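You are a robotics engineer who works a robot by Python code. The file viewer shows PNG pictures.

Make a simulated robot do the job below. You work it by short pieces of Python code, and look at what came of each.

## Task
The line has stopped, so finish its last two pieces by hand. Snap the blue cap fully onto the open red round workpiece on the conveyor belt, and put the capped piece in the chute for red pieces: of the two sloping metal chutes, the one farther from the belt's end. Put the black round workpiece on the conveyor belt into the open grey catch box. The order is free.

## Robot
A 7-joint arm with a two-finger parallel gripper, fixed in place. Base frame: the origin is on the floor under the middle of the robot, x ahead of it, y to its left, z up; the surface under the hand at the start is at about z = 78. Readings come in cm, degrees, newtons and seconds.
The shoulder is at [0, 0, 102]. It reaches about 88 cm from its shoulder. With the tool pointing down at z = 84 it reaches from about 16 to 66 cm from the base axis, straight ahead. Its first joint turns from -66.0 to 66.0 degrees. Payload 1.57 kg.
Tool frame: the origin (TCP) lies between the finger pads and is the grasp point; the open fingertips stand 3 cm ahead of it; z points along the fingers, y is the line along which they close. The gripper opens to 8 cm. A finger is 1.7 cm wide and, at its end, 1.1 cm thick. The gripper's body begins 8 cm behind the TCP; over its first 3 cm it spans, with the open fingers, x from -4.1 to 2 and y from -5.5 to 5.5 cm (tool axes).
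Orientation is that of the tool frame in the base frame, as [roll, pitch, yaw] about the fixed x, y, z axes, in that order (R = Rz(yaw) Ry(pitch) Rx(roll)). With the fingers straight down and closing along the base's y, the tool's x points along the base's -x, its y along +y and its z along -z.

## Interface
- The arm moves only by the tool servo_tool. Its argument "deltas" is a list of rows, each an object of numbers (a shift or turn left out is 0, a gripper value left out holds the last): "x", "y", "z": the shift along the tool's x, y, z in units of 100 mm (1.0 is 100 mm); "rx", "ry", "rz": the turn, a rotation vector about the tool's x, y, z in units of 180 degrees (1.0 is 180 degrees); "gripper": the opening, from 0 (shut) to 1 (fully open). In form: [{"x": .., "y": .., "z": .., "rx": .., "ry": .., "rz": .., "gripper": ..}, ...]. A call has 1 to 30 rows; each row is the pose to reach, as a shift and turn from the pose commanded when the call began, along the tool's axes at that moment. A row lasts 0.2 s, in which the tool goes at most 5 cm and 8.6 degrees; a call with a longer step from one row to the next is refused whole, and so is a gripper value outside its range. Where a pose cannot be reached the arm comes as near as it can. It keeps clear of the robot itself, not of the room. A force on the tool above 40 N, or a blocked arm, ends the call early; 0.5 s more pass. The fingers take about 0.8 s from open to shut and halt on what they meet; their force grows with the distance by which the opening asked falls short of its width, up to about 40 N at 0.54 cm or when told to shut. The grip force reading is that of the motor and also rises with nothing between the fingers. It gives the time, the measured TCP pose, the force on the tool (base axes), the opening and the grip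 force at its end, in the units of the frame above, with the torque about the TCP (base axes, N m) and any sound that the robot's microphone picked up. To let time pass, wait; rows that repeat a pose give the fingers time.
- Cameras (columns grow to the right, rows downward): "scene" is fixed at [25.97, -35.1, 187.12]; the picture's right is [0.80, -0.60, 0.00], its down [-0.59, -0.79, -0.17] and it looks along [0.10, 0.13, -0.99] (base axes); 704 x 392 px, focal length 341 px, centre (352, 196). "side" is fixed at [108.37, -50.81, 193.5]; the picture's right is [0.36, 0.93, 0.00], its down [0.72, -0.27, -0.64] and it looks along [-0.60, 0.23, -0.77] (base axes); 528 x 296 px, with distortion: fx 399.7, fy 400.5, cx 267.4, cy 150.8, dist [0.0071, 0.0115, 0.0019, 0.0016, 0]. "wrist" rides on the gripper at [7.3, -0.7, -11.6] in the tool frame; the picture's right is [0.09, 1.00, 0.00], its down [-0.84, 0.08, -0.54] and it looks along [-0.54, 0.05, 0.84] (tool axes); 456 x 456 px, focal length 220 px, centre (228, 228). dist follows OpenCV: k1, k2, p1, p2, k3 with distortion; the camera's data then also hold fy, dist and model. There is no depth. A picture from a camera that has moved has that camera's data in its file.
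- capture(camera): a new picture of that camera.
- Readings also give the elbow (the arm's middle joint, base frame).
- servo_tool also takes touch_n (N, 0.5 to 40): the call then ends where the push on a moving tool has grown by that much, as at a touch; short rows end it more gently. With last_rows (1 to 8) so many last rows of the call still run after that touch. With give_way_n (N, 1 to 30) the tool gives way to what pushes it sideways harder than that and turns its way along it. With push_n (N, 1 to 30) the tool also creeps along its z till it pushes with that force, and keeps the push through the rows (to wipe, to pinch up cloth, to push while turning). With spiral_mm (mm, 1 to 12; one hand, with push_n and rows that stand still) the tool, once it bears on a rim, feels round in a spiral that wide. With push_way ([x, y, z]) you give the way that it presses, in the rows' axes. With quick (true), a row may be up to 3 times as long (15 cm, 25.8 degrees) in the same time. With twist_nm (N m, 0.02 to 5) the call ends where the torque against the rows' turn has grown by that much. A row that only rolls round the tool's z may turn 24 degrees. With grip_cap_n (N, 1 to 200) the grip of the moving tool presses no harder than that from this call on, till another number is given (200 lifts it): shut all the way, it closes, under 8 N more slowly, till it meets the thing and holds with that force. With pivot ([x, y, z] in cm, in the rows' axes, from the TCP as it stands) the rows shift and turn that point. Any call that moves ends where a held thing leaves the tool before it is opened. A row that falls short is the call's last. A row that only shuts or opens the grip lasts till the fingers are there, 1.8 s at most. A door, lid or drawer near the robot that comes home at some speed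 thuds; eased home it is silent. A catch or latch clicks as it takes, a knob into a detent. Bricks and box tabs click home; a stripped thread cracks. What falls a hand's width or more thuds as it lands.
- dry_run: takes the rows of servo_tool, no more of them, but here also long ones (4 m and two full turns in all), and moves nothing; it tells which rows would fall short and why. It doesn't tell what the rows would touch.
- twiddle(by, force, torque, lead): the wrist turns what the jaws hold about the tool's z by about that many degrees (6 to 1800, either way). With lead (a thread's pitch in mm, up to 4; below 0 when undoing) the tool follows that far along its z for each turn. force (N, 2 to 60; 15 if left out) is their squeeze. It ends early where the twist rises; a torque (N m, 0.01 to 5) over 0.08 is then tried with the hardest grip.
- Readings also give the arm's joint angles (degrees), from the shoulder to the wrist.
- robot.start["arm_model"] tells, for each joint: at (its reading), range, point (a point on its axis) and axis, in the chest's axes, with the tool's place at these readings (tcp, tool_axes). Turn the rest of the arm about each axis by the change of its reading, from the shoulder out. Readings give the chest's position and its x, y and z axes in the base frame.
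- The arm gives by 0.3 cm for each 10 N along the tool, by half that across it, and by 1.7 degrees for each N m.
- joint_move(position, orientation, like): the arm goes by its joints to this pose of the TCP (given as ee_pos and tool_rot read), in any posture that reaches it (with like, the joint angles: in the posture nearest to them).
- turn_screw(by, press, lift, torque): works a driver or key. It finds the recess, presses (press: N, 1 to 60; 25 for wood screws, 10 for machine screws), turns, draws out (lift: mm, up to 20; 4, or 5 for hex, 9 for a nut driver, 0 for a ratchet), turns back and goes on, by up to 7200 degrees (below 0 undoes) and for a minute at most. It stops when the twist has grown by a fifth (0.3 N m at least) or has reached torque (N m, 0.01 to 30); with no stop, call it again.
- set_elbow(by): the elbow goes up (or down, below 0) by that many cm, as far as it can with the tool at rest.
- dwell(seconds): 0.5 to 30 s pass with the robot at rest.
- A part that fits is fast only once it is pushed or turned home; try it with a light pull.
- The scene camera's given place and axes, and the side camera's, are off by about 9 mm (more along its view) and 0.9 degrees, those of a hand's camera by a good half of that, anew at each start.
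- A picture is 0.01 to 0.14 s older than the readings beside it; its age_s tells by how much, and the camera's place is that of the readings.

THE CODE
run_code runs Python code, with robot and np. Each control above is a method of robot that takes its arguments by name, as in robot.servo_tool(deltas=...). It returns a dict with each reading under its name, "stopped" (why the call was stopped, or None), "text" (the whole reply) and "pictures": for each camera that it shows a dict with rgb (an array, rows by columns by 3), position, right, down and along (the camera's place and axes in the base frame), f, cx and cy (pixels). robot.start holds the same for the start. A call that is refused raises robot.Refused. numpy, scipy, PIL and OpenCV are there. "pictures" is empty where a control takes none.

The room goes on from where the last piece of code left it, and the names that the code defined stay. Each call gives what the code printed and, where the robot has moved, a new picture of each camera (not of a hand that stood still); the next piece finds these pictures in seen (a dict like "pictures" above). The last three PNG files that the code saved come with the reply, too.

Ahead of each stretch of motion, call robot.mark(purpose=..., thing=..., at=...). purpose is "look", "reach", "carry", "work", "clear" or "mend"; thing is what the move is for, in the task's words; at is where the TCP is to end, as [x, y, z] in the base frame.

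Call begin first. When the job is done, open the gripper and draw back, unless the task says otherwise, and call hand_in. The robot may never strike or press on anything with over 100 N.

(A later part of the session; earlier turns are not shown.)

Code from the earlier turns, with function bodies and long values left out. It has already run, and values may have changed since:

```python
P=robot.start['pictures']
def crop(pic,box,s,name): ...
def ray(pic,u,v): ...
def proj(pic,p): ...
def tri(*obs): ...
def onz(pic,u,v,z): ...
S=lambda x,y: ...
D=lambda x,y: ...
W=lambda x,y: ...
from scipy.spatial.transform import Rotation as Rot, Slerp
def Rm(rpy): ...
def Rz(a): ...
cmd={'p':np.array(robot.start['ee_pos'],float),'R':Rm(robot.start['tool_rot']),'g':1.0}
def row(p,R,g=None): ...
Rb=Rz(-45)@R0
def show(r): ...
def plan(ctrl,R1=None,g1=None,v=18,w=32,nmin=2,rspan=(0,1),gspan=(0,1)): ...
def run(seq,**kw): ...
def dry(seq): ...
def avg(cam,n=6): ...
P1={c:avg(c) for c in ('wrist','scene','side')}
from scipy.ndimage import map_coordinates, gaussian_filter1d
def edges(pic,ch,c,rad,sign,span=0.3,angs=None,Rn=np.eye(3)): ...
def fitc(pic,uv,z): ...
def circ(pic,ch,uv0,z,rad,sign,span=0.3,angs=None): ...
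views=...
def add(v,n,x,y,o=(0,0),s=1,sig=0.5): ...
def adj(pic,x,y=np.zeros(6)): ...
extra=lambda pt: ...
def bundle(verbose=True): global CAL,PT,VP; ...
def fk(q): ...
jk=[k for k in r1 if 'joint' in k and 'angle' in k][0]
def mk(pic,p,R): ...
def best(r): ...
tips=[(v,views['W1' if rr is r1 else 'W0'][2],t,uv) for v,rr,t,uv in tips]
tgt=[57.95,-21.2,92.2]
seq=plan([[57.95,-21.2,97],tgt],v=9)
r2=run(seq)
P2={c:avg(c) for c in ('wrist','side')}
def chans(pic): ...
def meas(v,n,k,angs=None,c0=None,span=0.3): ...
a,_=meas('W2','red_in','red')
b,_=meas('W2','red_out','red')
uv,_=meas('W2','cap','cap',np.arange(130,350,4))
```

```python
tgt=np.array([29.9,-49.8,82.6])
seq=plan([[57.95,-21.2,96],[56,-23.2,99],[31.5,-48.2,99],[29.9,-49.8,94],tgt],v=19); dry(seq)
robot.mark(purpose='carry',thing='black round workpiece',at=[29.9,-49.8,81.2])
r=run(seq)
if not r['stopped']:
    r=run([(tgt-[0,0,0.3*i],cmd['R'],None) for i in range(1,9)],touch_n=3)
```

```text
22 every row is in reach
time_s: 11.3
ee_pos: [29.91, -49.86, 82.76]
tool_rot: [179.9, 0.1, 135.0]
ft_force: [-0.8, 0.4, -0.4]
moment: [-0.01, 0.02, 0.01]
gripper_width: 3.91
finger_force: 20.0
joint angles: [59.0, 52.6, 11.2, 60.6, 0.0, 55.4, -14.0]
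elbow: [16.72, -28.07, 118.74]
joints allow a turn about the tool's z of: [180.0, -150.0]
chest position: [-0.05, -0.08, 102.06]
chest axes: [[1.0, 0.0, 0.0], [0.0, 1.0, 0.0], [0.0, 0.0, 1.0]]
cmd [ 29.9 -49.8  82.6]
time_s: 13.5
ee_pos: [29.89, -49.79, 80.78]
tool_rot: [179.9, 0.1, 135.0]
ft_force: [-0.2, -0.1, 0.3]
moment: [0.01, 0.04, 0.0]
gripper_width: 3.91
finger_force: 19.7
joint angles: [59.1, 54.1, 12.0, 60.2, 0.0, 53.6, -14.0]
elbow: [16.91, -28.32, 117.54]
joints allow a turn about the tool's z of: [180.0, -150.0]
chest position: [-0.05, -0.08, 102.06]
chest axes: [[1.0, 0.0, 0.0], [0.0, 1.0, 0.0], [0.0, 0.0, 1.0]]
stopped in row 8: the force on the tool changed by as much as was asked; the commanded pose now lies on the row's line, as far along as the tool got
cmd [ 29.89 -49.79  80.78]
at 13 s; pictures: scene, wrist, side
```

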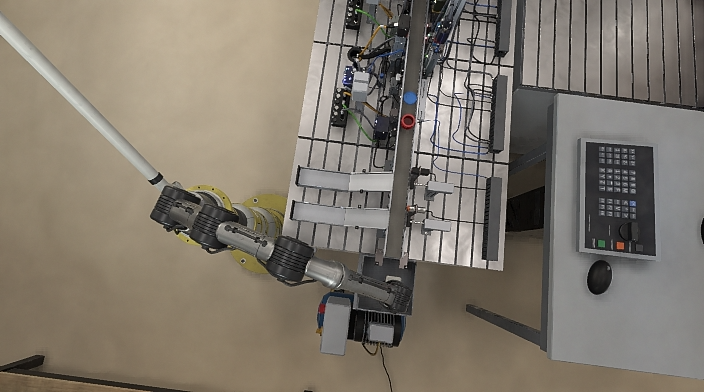

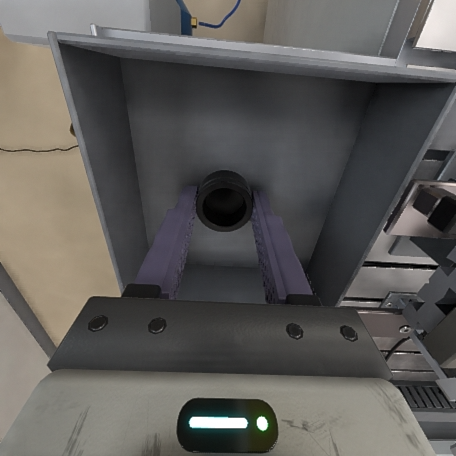

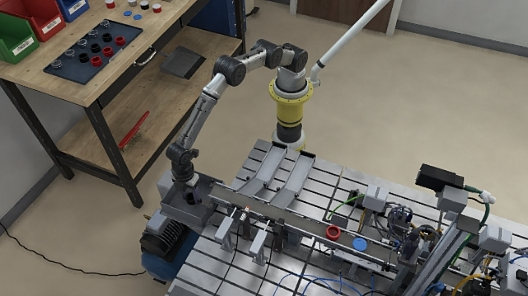

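```python
S7=lambda x,y:(VP['S'],320+x/7,y/7); D6=lambda x,y:(VP['D'],330+x/6,140+y/6)
eb=np.array([1,1,0])/2**.5; en=np.array([-1,1,0])/2**.5
def rel(p): d=np.array(p)-PT['cap']; return np.round([d@eb,d@en,p[2]],1)
for n,o in dict(g1=(S7(228,642),D6(232,267)),g2=(S7(330,648),D6(212,335)),g3=(S7(345,512),D6(335,372)),g4=(S7(243,502),D6(352,300)),
    sens_top=(S7(890,165),D6(495,570)),sens_br=(S7(820,360),D6(410,725))).items():
    p,e=tri(*o); print(n,p,e,rel(p))
for z in (110,120,130,140): print(z,rel(onz(*D6(535,200),z)),rel(onz(*D6(830,500),z)))
def lean(th,flip=False,tb=0): return Rot.from_rotvec(-np.radians(tb)*en).as_matrix()@Rot.from_rotvec(-np.radians(th)*eb).as_matrix()@(Rz(180) if flip else np.eye(3))@Rb
print(lean(20).round(2))
for flip in (0,1):
  for th in (12,15,18,20,22,25):
    R=lean(th,flip); o=[]
    for z in (88.9,92,94,96):
        t=robot.dry_run(deltas=[row([45,-35,100],Rz(-90*flip)@Rb),row(np.array([69.8,-9.33,z])-3*R[:,2],R)])['text']; o.append('ok' if 'every' in t else t[24:95])
    print(flip,th,o)
crop(P1['wrist'],(296,0,456,200),6,'a.png')
crop(P1['side'],(330,140,528,296),6,'b.png')
```

```text
g1 [55.6   0.77 94.49] [0.04, 0.04] [-2.9 17.2 94.5]
g2 [58.75 -2.05 94.46] [0.06, 0.06] [-2.7 12.9 94.5]
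g3 [62.84  2.26 94.69] [0.04, 0.04] [ 3.3 13.1 94.7]
g4 [59.68  5.06 94.93] [0.01, 0.01] [ 3.  17.3 94.9]
sens_top [ 80.01  -5.24 110.4 ] [0.01, 0.01] [ 10.1  -4.4 110.4]
sens_br [80.6  -5.73 98.33] [0.27, 0.27] [10.2 -5.1 98.3]
110 [  8.3  14.2 110. ] [ 21.4   4.2 110. ]
120 [  7.1   5.7 120. ] [ 18.7  -3.1 120. ]
130 [  5.9  -2.8 130. ] [ 15.9 -10.4 130. ]
140 [  4.8 -11.3 140. ] [ 13.2 -17.7 140. ]
[[-0.66  0.71  0.24]
 [ 0.66  0.71 -0.24]
 [-0.34  0.   -0.94]]
0 12 ['(row 2: the arm is stretched; short by 2.0 cm and 1.0 degrees; no clear', '(row 2: the arm is stretched; short by 3.3 cm and 1.0 degrees; no clear', '(row 2: the arm is stretched; short by 4.4 cm and 1.0 degrees; no clear', '(row 2: the arm is stretched; short by 5.5 cm and 2.0 degrees; no clear']
0 15 ['ok', '(row 2: the arm is stretched; short by 0.9 cm and 0.0 degrees; no clear', '(row 2: the arm is stretched; short by 2.1 cm and 1.0 degrees; no clear', '(row 2: the arm is stretched; short by 3.2 cm and 1.0 degrees; no clear']
0 18 ['ok', 'ok', 'ok', '(row 2: the arm is stretched; short by 0.8 cm and 0.0 degrees; no clear']
0 20 ['ok', 'ok', 'ok', 'ok']
0 22 ['ok', 'ok', 'ok', 'ok']
0 25 ['ok', 'ok', 'ok', 'ok']
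1 12 ['(row 2: the arm is stretched; short by 2.1 cm and 14.0 degrees; no clea', '(row 2: the arm is stretched; short by 4.2 cm and 31.0 degrees; no clea', '(row 2: the arm is stretched; short by 5.6 cm and 42.0 degrees; no clea', '(row 2: the arm is stretched; short by 7.2 cm and 54.0 degrees; no clea']
1 15 ['(row 2: joint 7 at its end (1 is at the shoulder); short by 14.5 cm and', '(row 2: joint 7 at its end (1 is at the shoulder); short by 14.3 cm and', '(row 2: joint 7 at its end (1 is at the shoulder); short by 14.2 cm and', '(row 2: joint 7 at its end (1 is at the shoulder); short by 14.1 cm and']
1 18 ['ok', 'ok', 'ok', '(row 2: the arm is stretched; short by 1.3 cm and 8.0 degrees; no clear']
1 20 ['ok', 'ok', 'ok', 'ok']
1 22 ['ok', 'ok', 'ok', 'ok']
1 25 ['ok', 'ok', 'ok', 'ok']
at 13 s; pictures: scene, wrist, side, a.png, b.png
```

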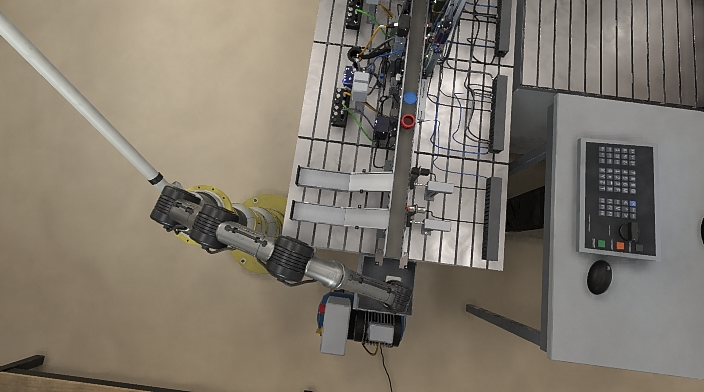

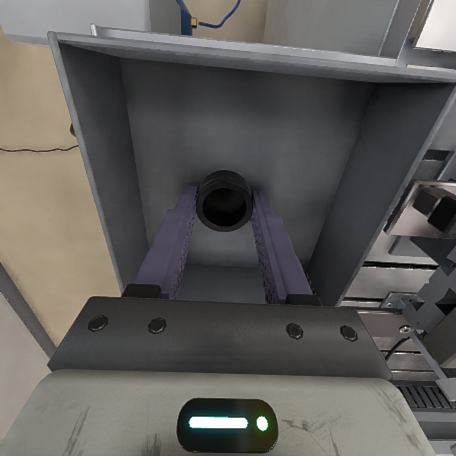

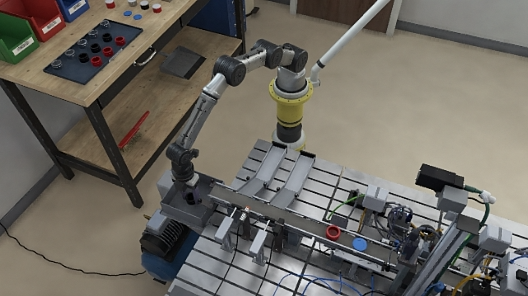

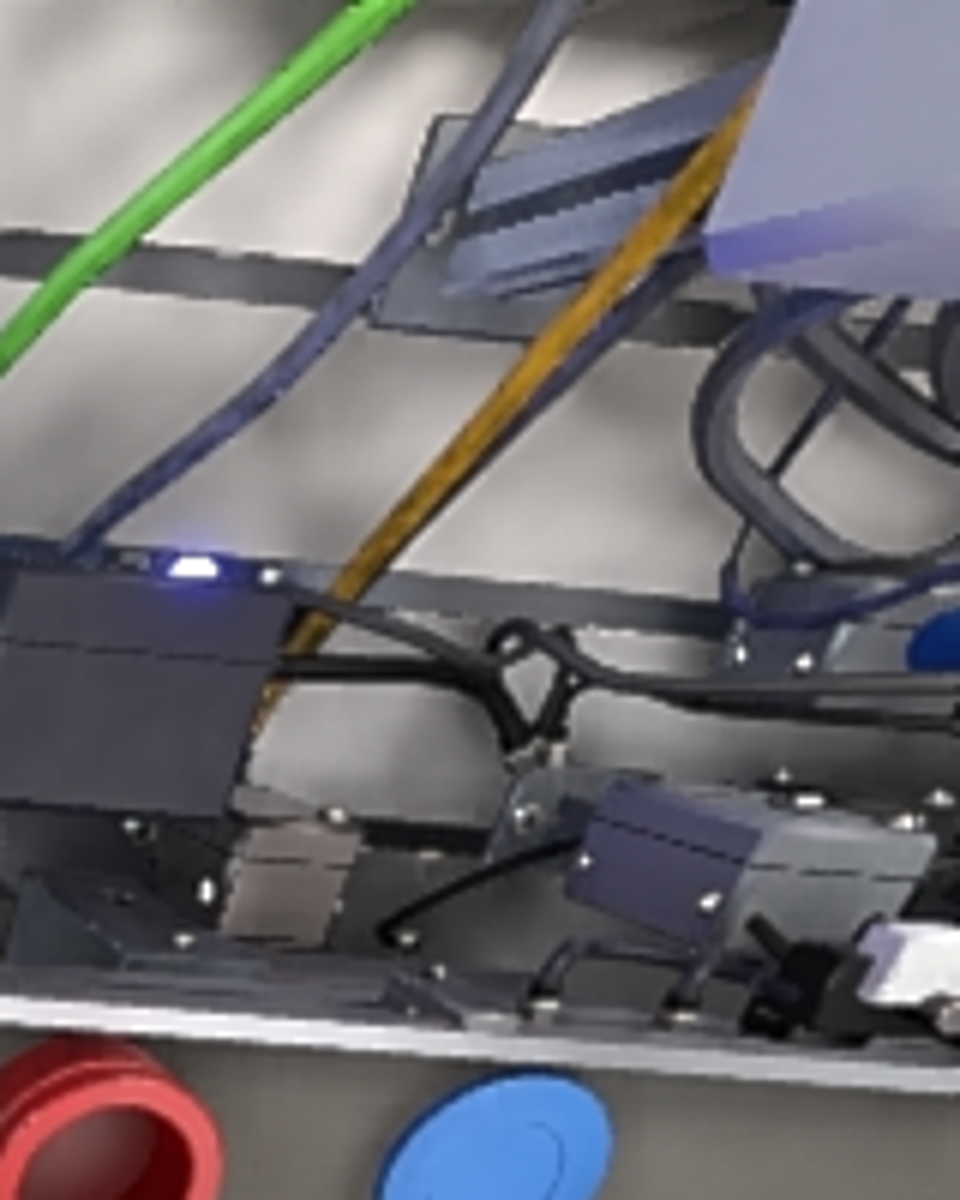

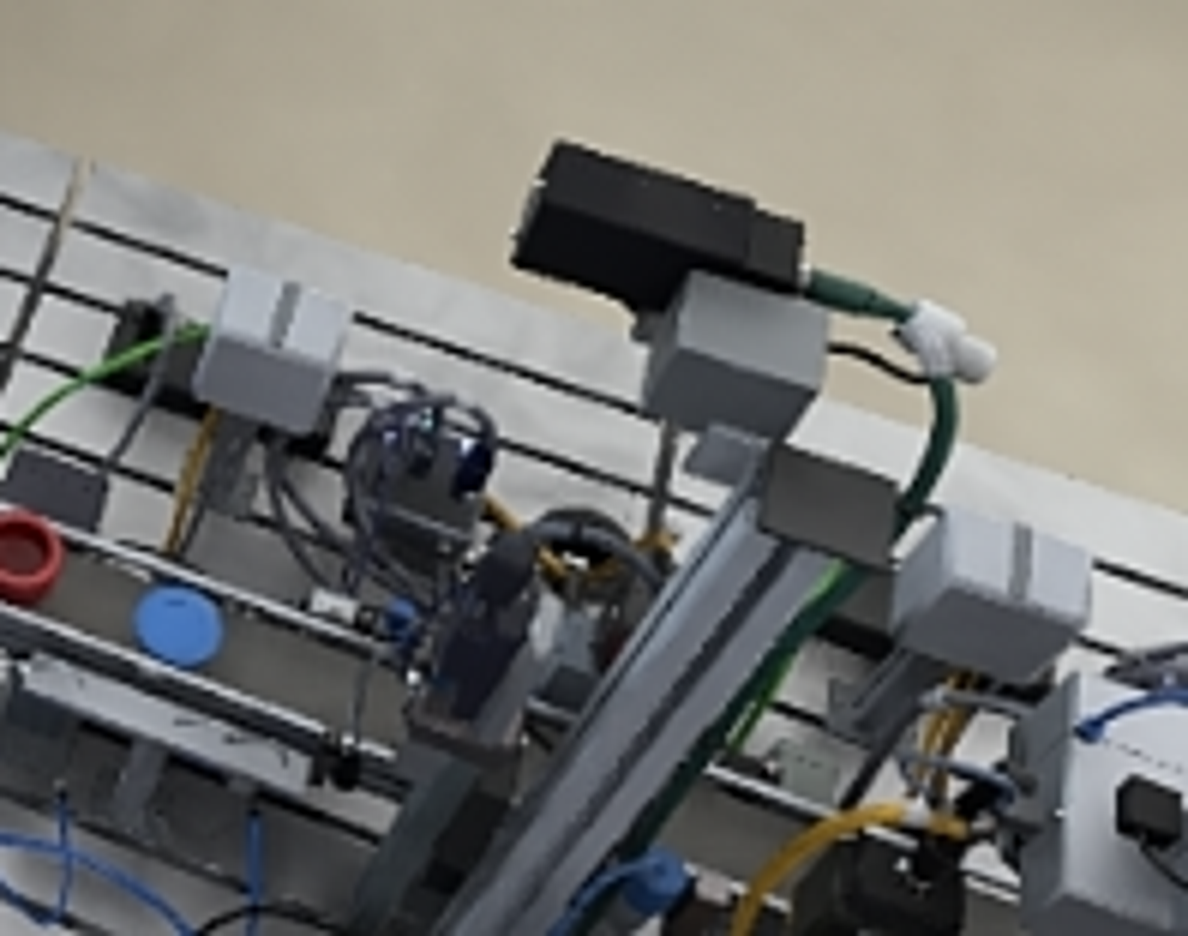

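```python
o1,d1=ray(*S7(965,30)); o2,d2=ray(*D6(830,500))
t=np.linalg.solve(np.c_[d1[:2],-d2[:2]],(o2-o1)[:2]); print('column top',rel(o2+d2*t[1]))
Rc=lean(17); capc=np.array([69.8,-9.33,89.41])
hov=np.array([69.8,-9.33,91.6])-3*Rc[:,2]
cmd['p']=np.array([29.9,-49.8,80.72])
save=dict(cmd)
cmd['p']=np.array([29.9,-49.8,84.5]); cmd['g']=0.72
s2=plan([[29.9,-49.8,96],[32,-47.5,99],hov+[-3,-3,5],hov+[0,0,2.2],hov],Rc,v=19,rspan=(0.25,0.85))
for p,R,g in s2: print(rel(p+3*R[:,2]),end=' ')
cmd.update(save); dry(s2)
```

```text
column top [ 17.2  -7.  125.3]
[-56.8  -0.4  81.5] [-56.8  -0.4  81.9] [-56.8  -0.4  82.7] [-56.8  -0.4  84.2] [-56.7  -0.4  86.4] [-56.6  -0.4  89.3] [-56.1  -0.4  92.7] [-53.7  -0.3  95. ] [-50.   -0.2  95.5] [-46.3  -0.2  95.8] [-42.5  -0.2  96. ] [-38.7  -0.2  96.1] [-35.   -0.2  96.2] [-31.2  -0.2  96.2] [-27.5  -0.2  96.3] [-23.7  -0.2  96.3] [-20.   -0.2  96.3] [-16.2  -0.1  96.3] [-12.4  -0.1  96.3] [-8.8 -0.1 96.1] [-5.4 -0.1 95.9] [-2.6 -0.  95.4] [-0.9 -0.  94.1] [-0.2 -0.  92.8] [-0. -0. 92.] [-0.  -0.  91.6] [-0.  -0.  91.6] 27 every row is in reach
at 13 s; pictures: scene, wrist, side
```

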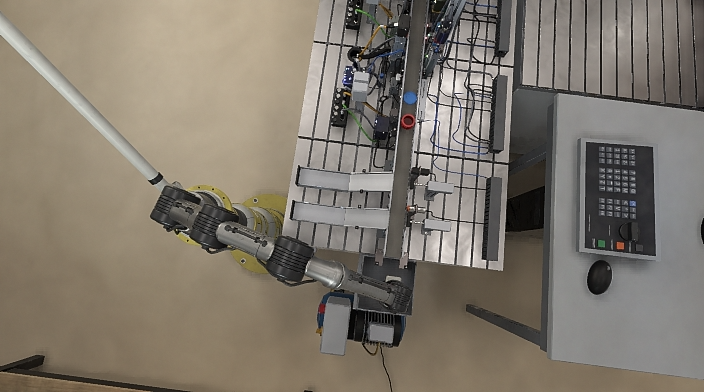

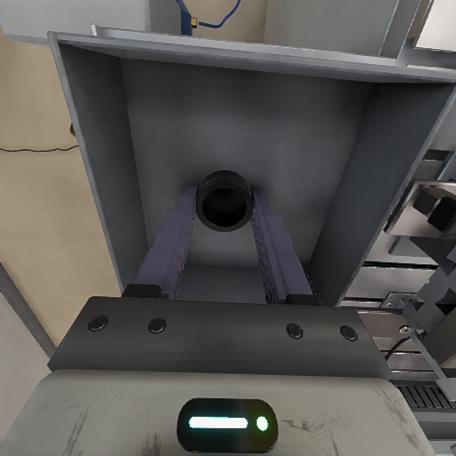

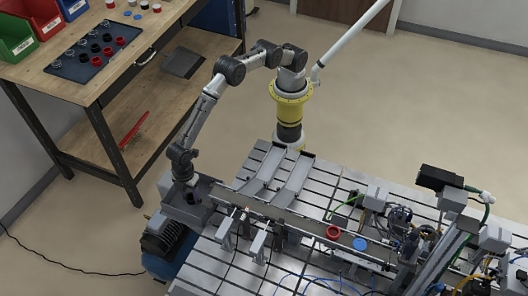

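```python
robot.mark(purpose='clear',thing='black round workpiece',at=[29.9,-49.8,90])
r=run([(cmd['p'],cmd['R'],0.72)]+plan([[29.9,-49.8,90]],v=14))
s2=plan([[29.9,-49.8,96],[32,-47.5,99],hov+[-3,-3,4.6],hov+[0,0,2.0],hov],Rc,v=19,rspan=(0.2,0.85)); dry(s2)
robot.mark(purpose='reach',thing='blue cap',at=list(hov))
r3=run(s2)
P3={c:avg(c) for c in ('wrist','side')}; views['W3']=mk(P3['wrist'],*best(r3)); print(fk(r3[jk])[0])
crop(P3['wrist'],(160,150,290,240),10,'a.png')
crop(P3['side'],(300,150,420,270),8,'b.png')
meas('W3','cap','cap');
```

```text
time_s: 15.3
ee_pos: [29.98, -49.84, 90.06]
tool_rot: [179.9, 0.2, 135.0]
ft_force: [-0.2, 0.2, -0.1]
moment: [-0.04, 0.02, 0.0]
gripper_width: 5.7
finger_force: 0.0
joint angles: [59.0, 48.2, 8.1, 59.6, 0.0, 64.0, -14.0]
elbow: [15.79, -26.53, 121.86]
joints allow a turn about the tool's z of: [180.0, -150.0]
chest position: [-0.05, -0.08, 102.06]
chest axes: [[1.0, 0.0, 0.0], [0.0, 1.0, 0.0], [0.0, 0.0, 1.0]]
cmd [ 29.9 -49.8  90. ]
25 every row is in reach
time_s: 20.6
ee_pos: [69.23, -8.9, 94.45]
tool_rot: [180.0, 16.9, 134.9]
ft_force: [0.3, -0.3, 0.2]
moment: [-0.03, 0.01, 0.06]
gripper_width: 5.7
finger_force: 0.0
joint angles: [3.8, 74.4, -7.4, 20.6, -11.2, 79.8, 42.1]
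elbow: [35.84, -2.37, 111.59]
joints allow a turn about the tool's z of: [130.0, -210.0]
chest position: [-0.05, -0.08, 102.06]
chest axes: [[1.0, 0.0, 0.0], [0.0, 1.0, 0.0], [0.0, 0.0, 1.0]]
cmd [69.18 -8.71 94.47]
[69.19862498 -8.83149727 94.47383027]
W3 cap [70.12 -9.29 89.41] 1.996 0.014 [228.94 180.17]
at 21 s; pictures: scene, wrist, side, a.png, b.png
```

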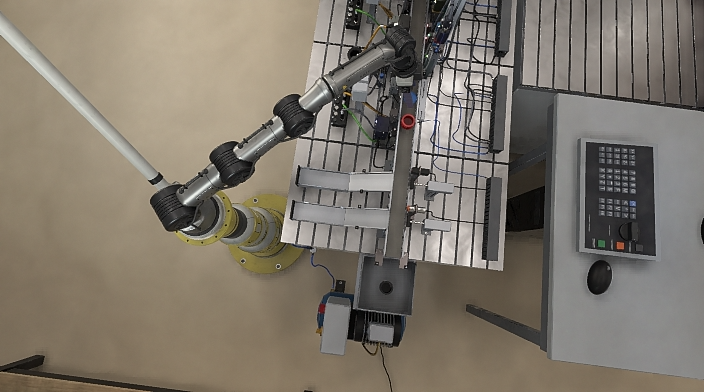

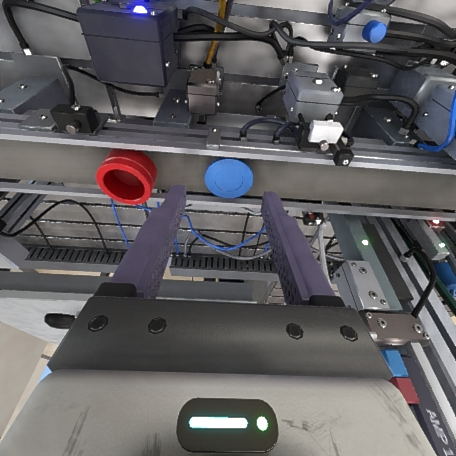

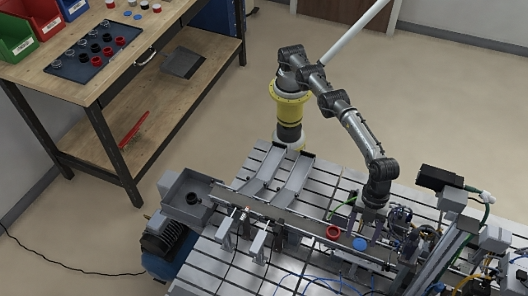

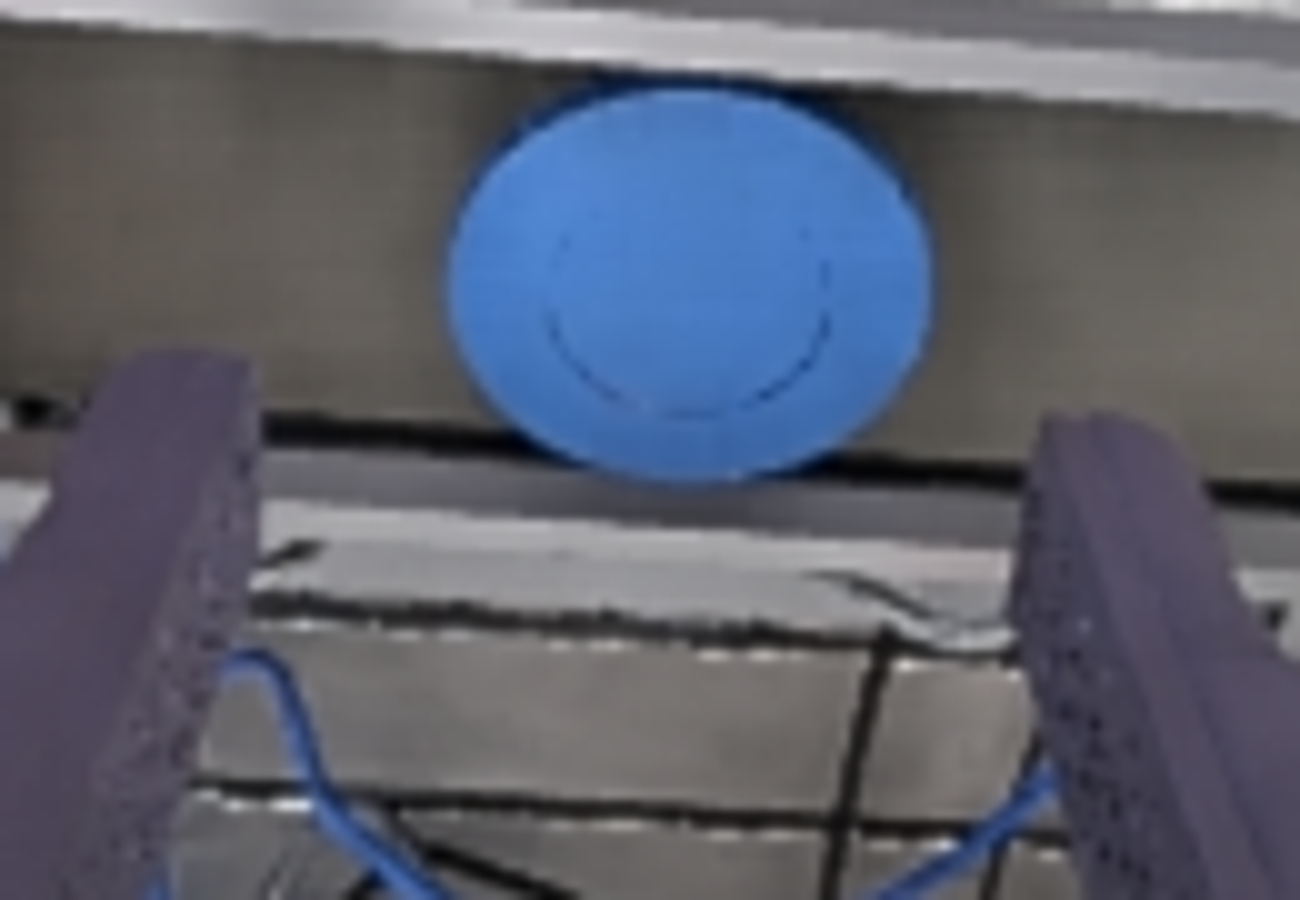

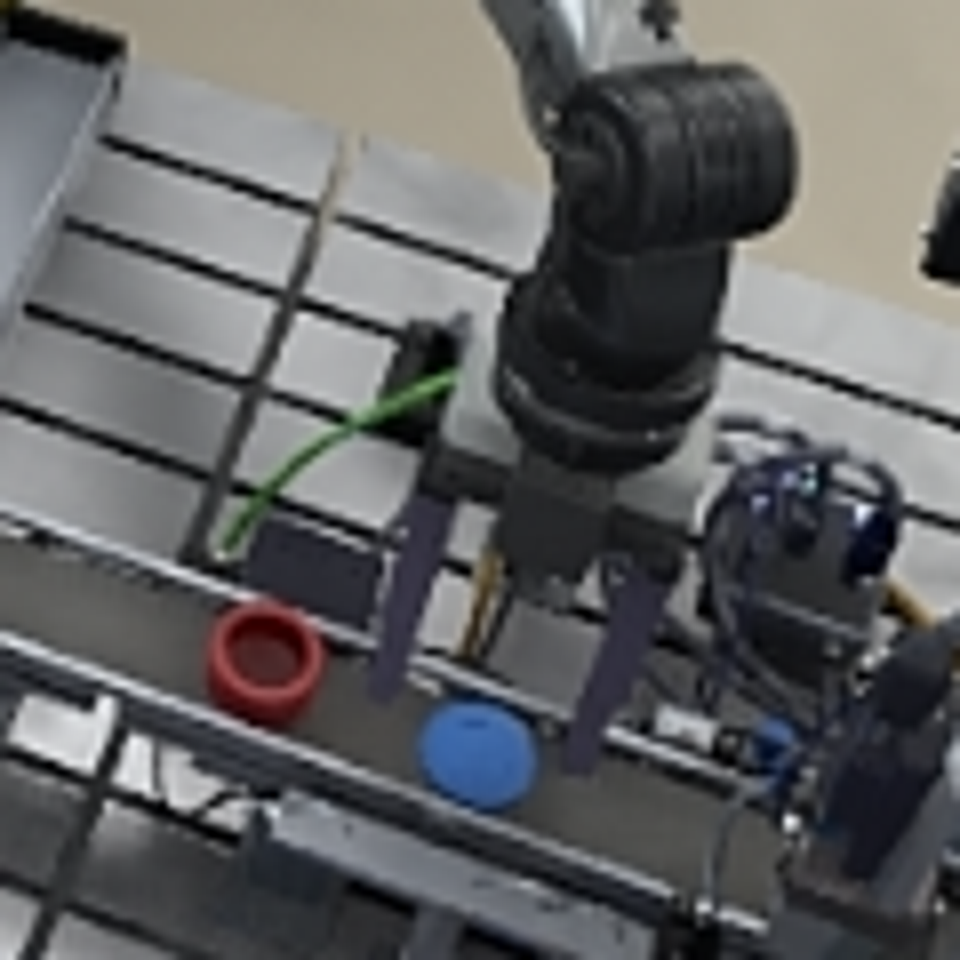

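```python
uv,_=meas('W3','cap','cap'); add('W3','cap',*uv,sig=.3)
a,_=meas('W3','red_in','red',span=.4); b,_=meas('W3','red_out','red',c0=PT['red']+[.25,0,0]); add('W3','red',*(a+b)/2,sig=.3)
tips+=[('W3',views['W3'][2],[0,-2.86,3],(160+260/10,150+420/10)),('W3',views['W3'][2],[0,2.86,3],(160+1027/10,150+483/10))]
bundle()
for v in('W1','W2','W3'):
    meas(v,'red_out','red');meas(v,'cap','cap',np.arange(130,350,4) if v=='W2' else None)
# side wall profile
for v,a in (('W3',180),('W3',90),('W2',190),('W2',210),('W1',200)):
    pic=VP[v]; zs=np.arange(0.15,-0.6,-0.05); q=PT['cap']+np.c_[np.full(len(zs),1.98*np.cos(np.radians(a))),np.full(len(zs),1.98*np.sin(np.radians(a))),zs]
    uv=proj(pic,q); print(v,a,[(round(z,2),int(b)) for z,b in zip(zs.tolist(),map_coordinates(pic['rgb'][...,2].astype(float)-pic['rgb'][...,0],[uv[:,1]-.5,uv[:,0]-.5],order=1))])
for v,a in (('W2',190),('W1',190),('W3',70)):
    pic=VP[v]; zs=np.arange(-2,-3,-0.1); q=PT['red']+np.c_[np.full(len(zs),1.98*np.cos(np.radians(a))),np.full(len(zs),1.98*np.sin(np.radians(a))),zs]
    uv=proj(pic,q); print(v,a,[(round(z,2),int(b)) for z,b in zip(zs.tolist(),map_coordinates(pic['rgb'][...,1].astype(float),[uv[:,1]-.5,uv[:,0]-.5],order=1))])
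crop(P3['wrist'],(85,135,265,215),8,'a.png')
crop(P2['wrist'],(396,175,456,245),14,'b.png')
```

```text
W3 cap [70.12 -9.29 89.41] 1.996 0.014 [228.94 180.17]
W3 red_in [ 64.55 -14.97  90.98] 1.479 0.01 [124.44 185.76]
W3 red_out [ 64.54 -15.    90.98] 1.991 0.019 [124.2  185.92]
cost 27.067122160366267 76
{'wrist': array([ 0.31,  0.52, -0.27, -0.59,  0.11,  0.64]), 'scene': array([ 0.45, -0.21,  1.41,  0.11,  0.8 ,  0.43]), 'side': array([ 0.1 ,  0.24, -1.1 , -0.5 , -0.4 ,  0.58])} [0.06 0.07 0.09 0.2  0.18 0.2 ]
b1 [ 30.81 -59.74  82.8 ] [0.17 0.19 0.35] [('S', 0.3), ('D', 0.3), ('W0', 0.2)]
b2 [ 19.52 -48.83  82.18] [0.16 0.18 0.46] [('D', 0.2), ('W0', 0.1)]
black [ 58.09 -21.24  91.01] [0.07 0.07 0.14] [('W0', 0.9), ('W1', 0.0), ('S', 0.1), ('D', 0.3), ('W2', 0.1)]
cap [70.01 -9.3  89.4 ] [0.1  0.07 0.13] [('W1', 0.1), ('S', 0.1), ('D', 0.5), ('W2', 0.2), ('W3', 0.1)]
kneeL [ 39.18 -19.2   81.08] [0.1  0.11 0.2 ] [('W0', 0.6), ('W1', 0.2), ('S', 0.1)]
kneeR [ 42.54 -15.67  80.78] [0.11 0.14 0.27] [('W0', 0.0), ('W1', 0.7), ('S', 0.4)]
knob [ 37.67 -47.53  87.4 ] [0.14 0.13 0.29] [('S', 0.2), ('D', 0.5), ('W0', 0.2)]
knob1 [ 33.67 -30.28  85.28] [0.12 0.13 0.29] [('D', 0.1), ('W0', 0.0)]
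knob2 [ 38.15 -25.83  85.48] [0.1  0.1  0.16] [('W0', 0.1), ('W1', 0.0), ('S', 0.3), ('D', 0.2)]
knob3 [ 41.42 -22.51  85.34] [0.11 0.1  0.25] [('W1', 0.0), ('S', 0.0), ('D', 0.1)]
knob4 [ 45.86 -18.02  85.34] [0.1  0.09 0.29] [('W1', 0.2), ('S', 0.1), ('D', 0.7)]
knobB [ 31.89 -41.78  87.41] [0.13 0.13 0.31] [('D', 0.3), ('W0', 0.2)]
orange [ 48.08 -35.08  90.61] [0.09 0.1  0.15] [('W0', 0.1), ('W1', 0.2), ('S', 0.3), ('D', 1.1)]
railA [ 43.66 -31.98  89.78] [0.09 0.11 0.15] [('W0', 0.2), ('W1', 0.1)]
railC [ 51.31 -24.36  89.64] [0.08 0.09 0.18] [('W0', 0.1), ('W1', 0.0)]
red [ 64.42 -14.93  91.  ] [0.07 0.07 0.11] [('W0', 0.3), ('W1', 0.0), ('S', 0.1), ('D', 0.2), ('W2', 0.1), ('W3', 0.0)]
scr2 [ 57.3  -17.44  88.84] [0.45 0.12 1.55] [('W2', 0.0), ('W1', 0.0)]
scr3 [ 59.94 -14.36  89.85] [0.22 0.09 0.47] [('W2', 0.0), ('W1', 0.1)]
scr4 [ 64.34 -10.98  85.15] [0.29 0.14 0.51] [('W2', 0.1), ('W1', 0.1)]
screw [ 45.02 -29.13  89.85] [0.08 0.1  0.16] [('W0', 0.1), ('W1', 0.0)]
[ 0.7  0.6 -0.4 -0.1  1.2  0.1 -0.8 -0.5  0.9 -1.4 -0.  -1.7  0.7  1.
 -0.9  0.4]
W1 red_out [ 64.4 -15.   91. ] 1.976 0.017 [313.28 198.03]
W1 cap [69.94 -9.37 89.4 ] 1.998 0.015 [378.38 196.4 ]
W2 red_out [ 64.4  -14.97  91.  ] 1.978 0.013 [351.4 217.2]
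W2 cap [69.95 -9.36 89.4 ] 1.989 0.012 [439.34 213.31]
W3 red_out [ 64.54 -14.99  91.  ] 1.986 0.017 [124.19 185.9 ]
W3 cap [70.16 -9.31 89.4 ] 2.001 0.012 [228.93 180.18]
W3 180 [(0.15, 106), (0.1, 99), (0.05, 93), (-0.0, 86), (-0.05, 78), (-0.1, 71), (-0.15, 63), (-0.2, 55), (-0.25, 47), (-0.3, 38), (-0.35, 29), (-0.4, 23), (-0.45, 16), (-0.5, 10), (-0.55, 6)]
W3 90 [(0.15, 99), (0.1, 94), (0.05, 87), (-0.0, 80), (-0.05, 72), (-0.1, 64), (-0.15, 56), (-0.2, 48), (-0.25, 40), (-0.3, 32), (-0.35, 26), (-0.4, 20), (-0.45, 15), (-0.5, 11), (-0.55, 7)]
W2 190 [(0.15, 128), (0.1, 124), (0.05, 115), (-0.0, 105), (-0.05, 93), (-0.1, 82), (-0.15, 72), (-0.2, 62), (-0.25, 52), (-0.3, 41), (-0.35, 29), (-0.4, 17), (-0.45, 8), (-0.5, 2), (-0.55, -1)]
W2 210 [(0.15, 125), (0.1, 119), (0.05, 110), (-0.0, 98), (-0.05, 85), (-0.1, 74), (-0.15, 65), (-0.2, 56), (-0.25, 48), (-0.3, 37), (-0.35, 25), (-0.4, 14), (-0.45, 6), (-0.5, 0), (-0.55, -2)]
W1 200 [(0.15, 120), (0.1, 115), (0.05, 108), (-0.0, 99), (-0.05, 90), (-0.1, 80), (-0.15, 69), (-0.2, 58), (-0.25, 47), (-0.3, 37), (-0.35, 28), (-0.4, 19), (-0.45, 12), (-0.5, 5), (-0.55, 1)]
W2 190 [(-2.0, 24), (-2.1, 43), (-2.2, 60), (-2.3, 65), (-2.4, 66), (-2.5, 68), (-2.6, 70), (-2.7, 73), (-2.8, 75), (-2.9, 76)]
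W1 190 [(-2.0, 38), (-2.1, 50), (-2.2, 61), (-2.3, 68), (-2.4, 72), (-2.5, 73), (-2.6, 73), (-2.7, 72), (-2.8, 72), (-2.9, 72)]
W3 70 [(-2.0, 19), (-2.1, 30), (-2.2, 42), (-2.3, 54), (-2.4, 60), (-2.5, 61), (-2.6, 59), (-2.7, 57), (-2.8, 57), (-2.9, 59)]
at 21 s; pictures: a.png, b.png
```

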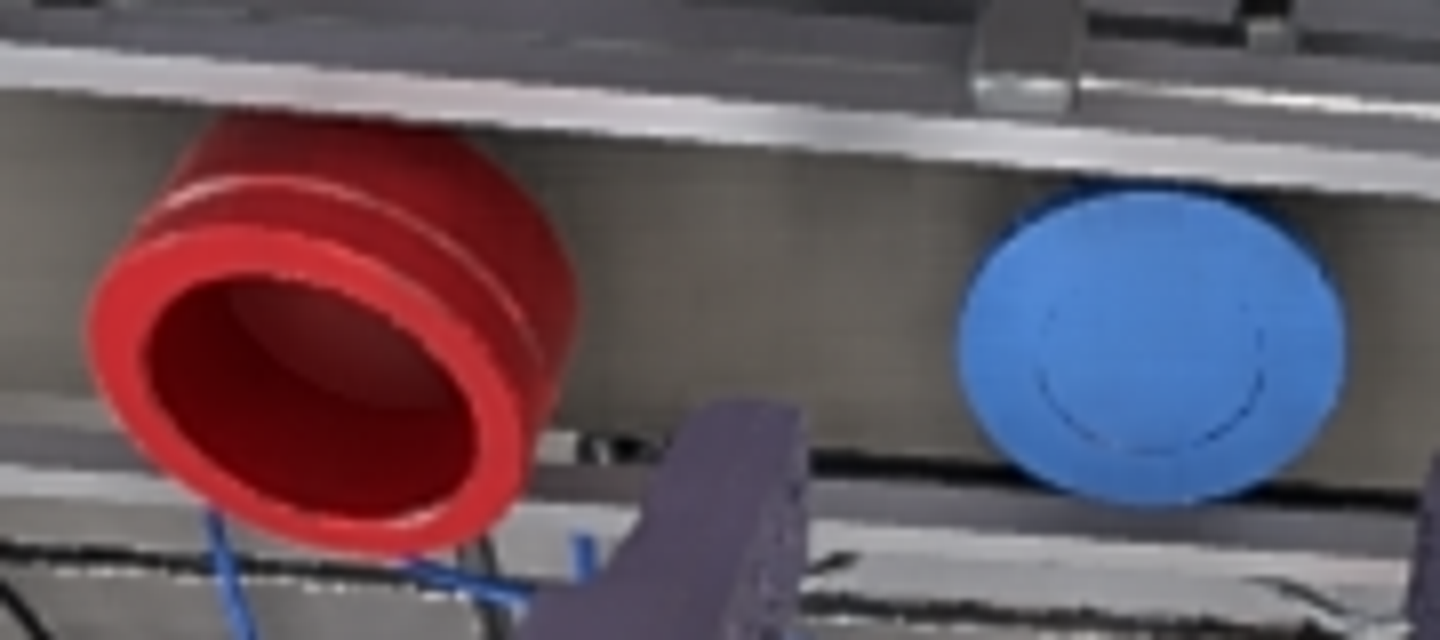

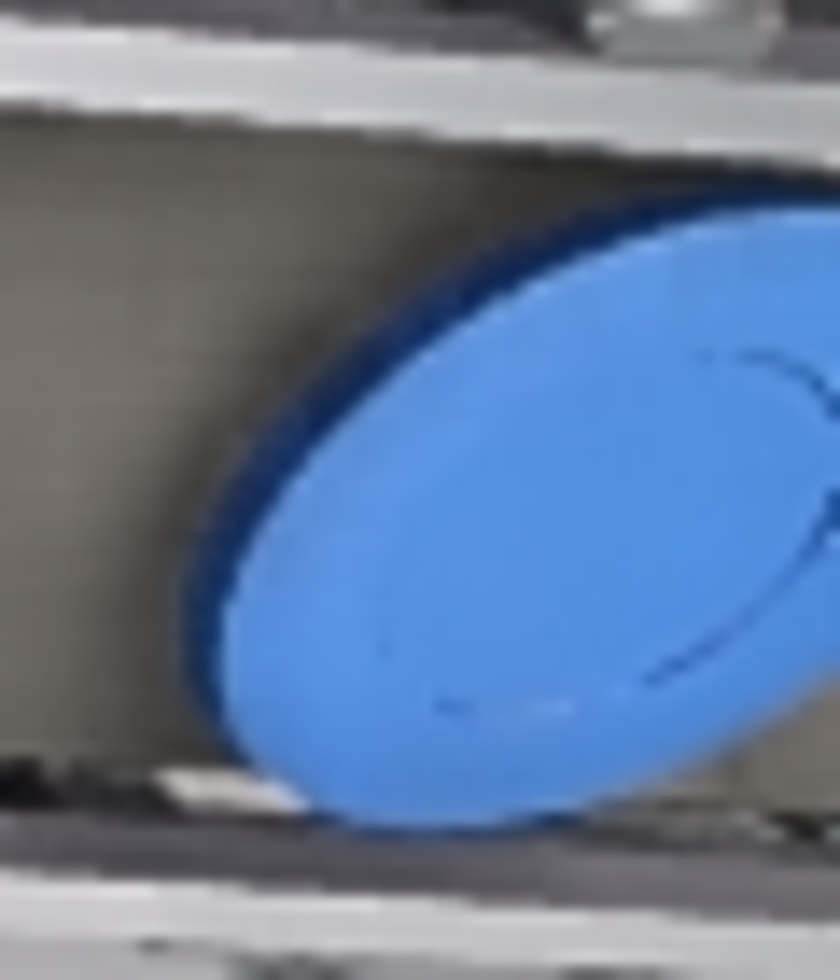

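```python
tip=np.array([70.14,-9.26,88.88])-0.15*en
tgt=tip-3*Rc[:,2]
seq=plan([tgt+[0,0,1.2],tgt],v=2.4); dry(seq)
robot.mark(purpose='reach',thing='blue cap',at=list(tgt))
r4=run(seq,touch_n=2.5)
P4={c:avg(c) for c in ('wrist','side')}; views['W4']=mk(P4['wrist'],*best(r4)); print(fk(r4[jk])[0],tgt)
crop(P4['wrist'],(160,150,290,240),10,'a.png')
crop(P4['side'],(320,210,400,265),12,'b.png')
meas('W4','cap','cap');meas('W4','red_out','red');
```

```text
9 every row is in reach
time_s: 23.0
ee_pos: [69.59, -8.92, 91.95]
tool_rot: [180.0, 16.9, 134.9]
ft_force: [0.3, -0.2, -0.1]
moment: [0.01, 0.01, -0.01]
gripper_width: 5.7
finger_force: 0.1
joint angles: [3.8, 75.2, -6.0, 21.6, -11.4, 76.6, 42.7]
elbow: [35.88, -2.43, 110.73]
joints allow a turn about the tool's z of: [130.0, -210.0]
chest position: [-0.05, -0.08, 102.06]
chest axes: [[1.0, 0.0, 0.0], [0.0, 1.0, 0.0], [0.0, 0.0, 1.0]]
stopped in row 9: the force on the tool changed by as much as was asked; the commanded pose now lies on the row's line, as far along as the tool got
cmd [69.59 -8.92 91.95]
[69.6319927  -8.88492184 91.91593985] [69.62585197 -8.74585197 91.74891427]
W4 cap [70.17 -9.41 89.4 ] 2.002 0.008 [225.27 198.06]
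W4 red_out [ 64.56 -15.08  91.  ] 1.996 0.018 [107.24 206.23]
at 23 s; pictures: scene, wrist, side, a.png, b.png
```

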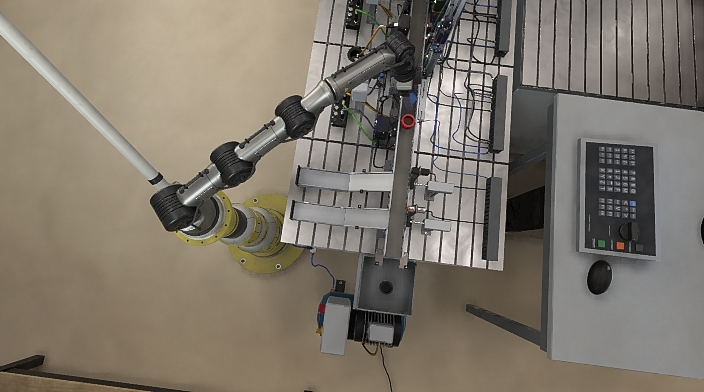

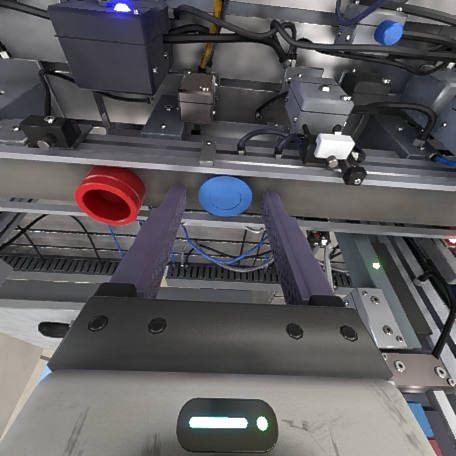

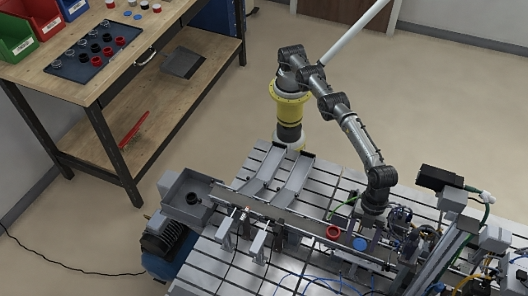

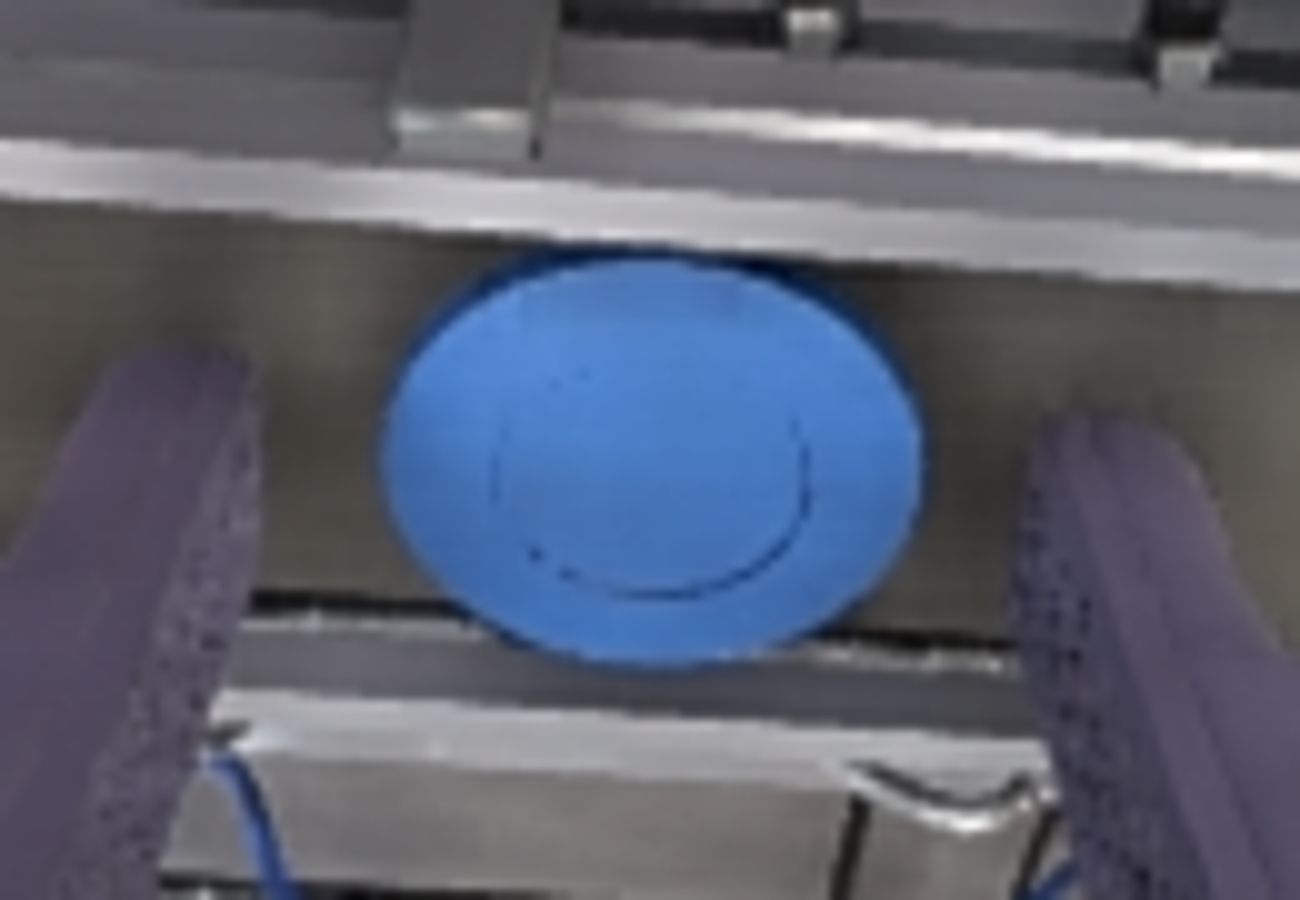

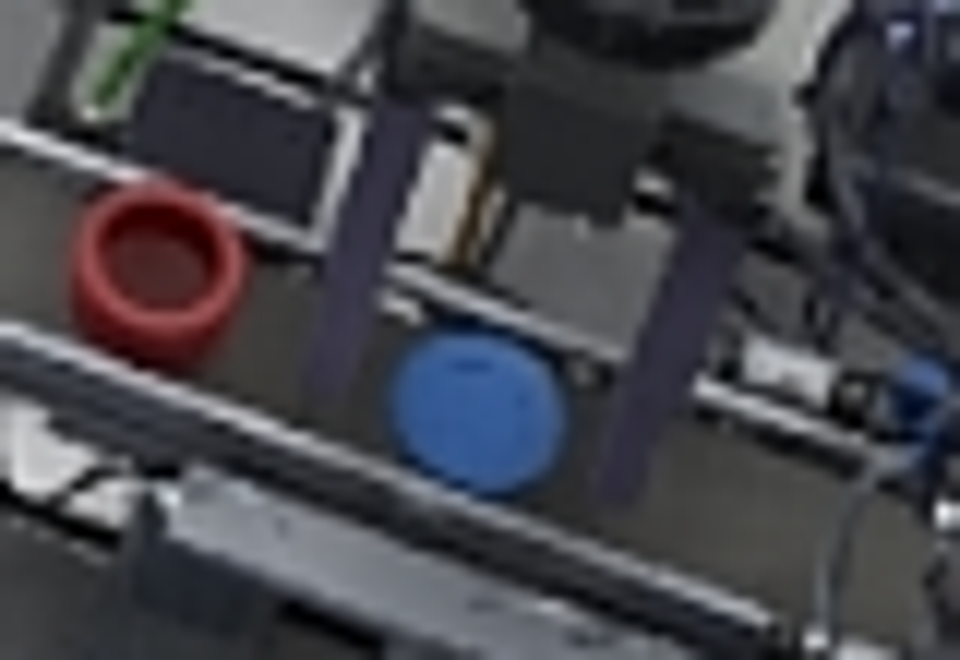

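```python
cmd['p']=np.array([69.62,-8.85,91.92])
views['W4']=mk(P4['wrist'],cmd['p'],Rc)
meas('W4','cap','cap');meas('W4','red_out','red');meas('W4','red_in','red')
q=cmd['p']+[0,0,0.08]
robot.mark(purpose='reach',thing='blue cap',at=list(q))
r5=run([(q,Rc,0.62),(q,Rc,0.0)],grip_cap_n=14)
P5={c:avg(c) for c in ('wrist',)}; views['W5']=mk(P5['wrist'],cmd['p'],Rc); print(fk(r5[jk])[0])
crop(P5['wrist'],(160,150,290,240),10,'a.png')
meas('W5','cap','cap');meas('W5','red_out','red');meas('W5','red_in','red');
```

```text
W4 cap [70.17 -9.34 89.4 ] 2.0 0.009 [225.27 198.07]
W4 red_out [ 64.58 -15.    91.  ] 1.992 0.018 [107.25 206.24]
W4 red_in [ 64.58 -14.99  91.  ] 1.474 0.011 [107.38 206.19]
time_s: 24.7
ee_pos: [69.7, -8.8, 91.87]
tool_rot: [180.0, 16.9, 134.9]
ft_force: [0.0, -0.5, 0.1]
moment: [0.02, 0.01, 0.03]
gripper_width: 3.9
finger_force: 11.6
joint angles: [3.8, 75.3, -6.1, 21.4, -11.3, 76.8, 42.6]
elbow: [35.88, -2.43, 110.73]
joints allow a turn about the tool's z of: [130.0, -210.0]
chest position: [-0.05, -0.08, 102.06]
chest axes: [[1.0, 0.0, 0.0], [0.0, 1.0, 0.0], [0.0, 0.0, 1.0]]
cmd [69.62 -8.85 92.  ]
[69.63211484 -8.85154957 91.97923543]
W5 cap [70.13 -9.36 89.4 ] 1.991 0.014 [224.64 197.1 ]
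W5 red_out [ 64.58 -14.97  91.  ] 1.989 0.013 [107.92 205.19]
W5 red_in [ 64.58 -14.95  91.  ] 1.468 0.011 [108.07 205.11]
at 25 s; pictures: scene, wrist, side, a.png
```

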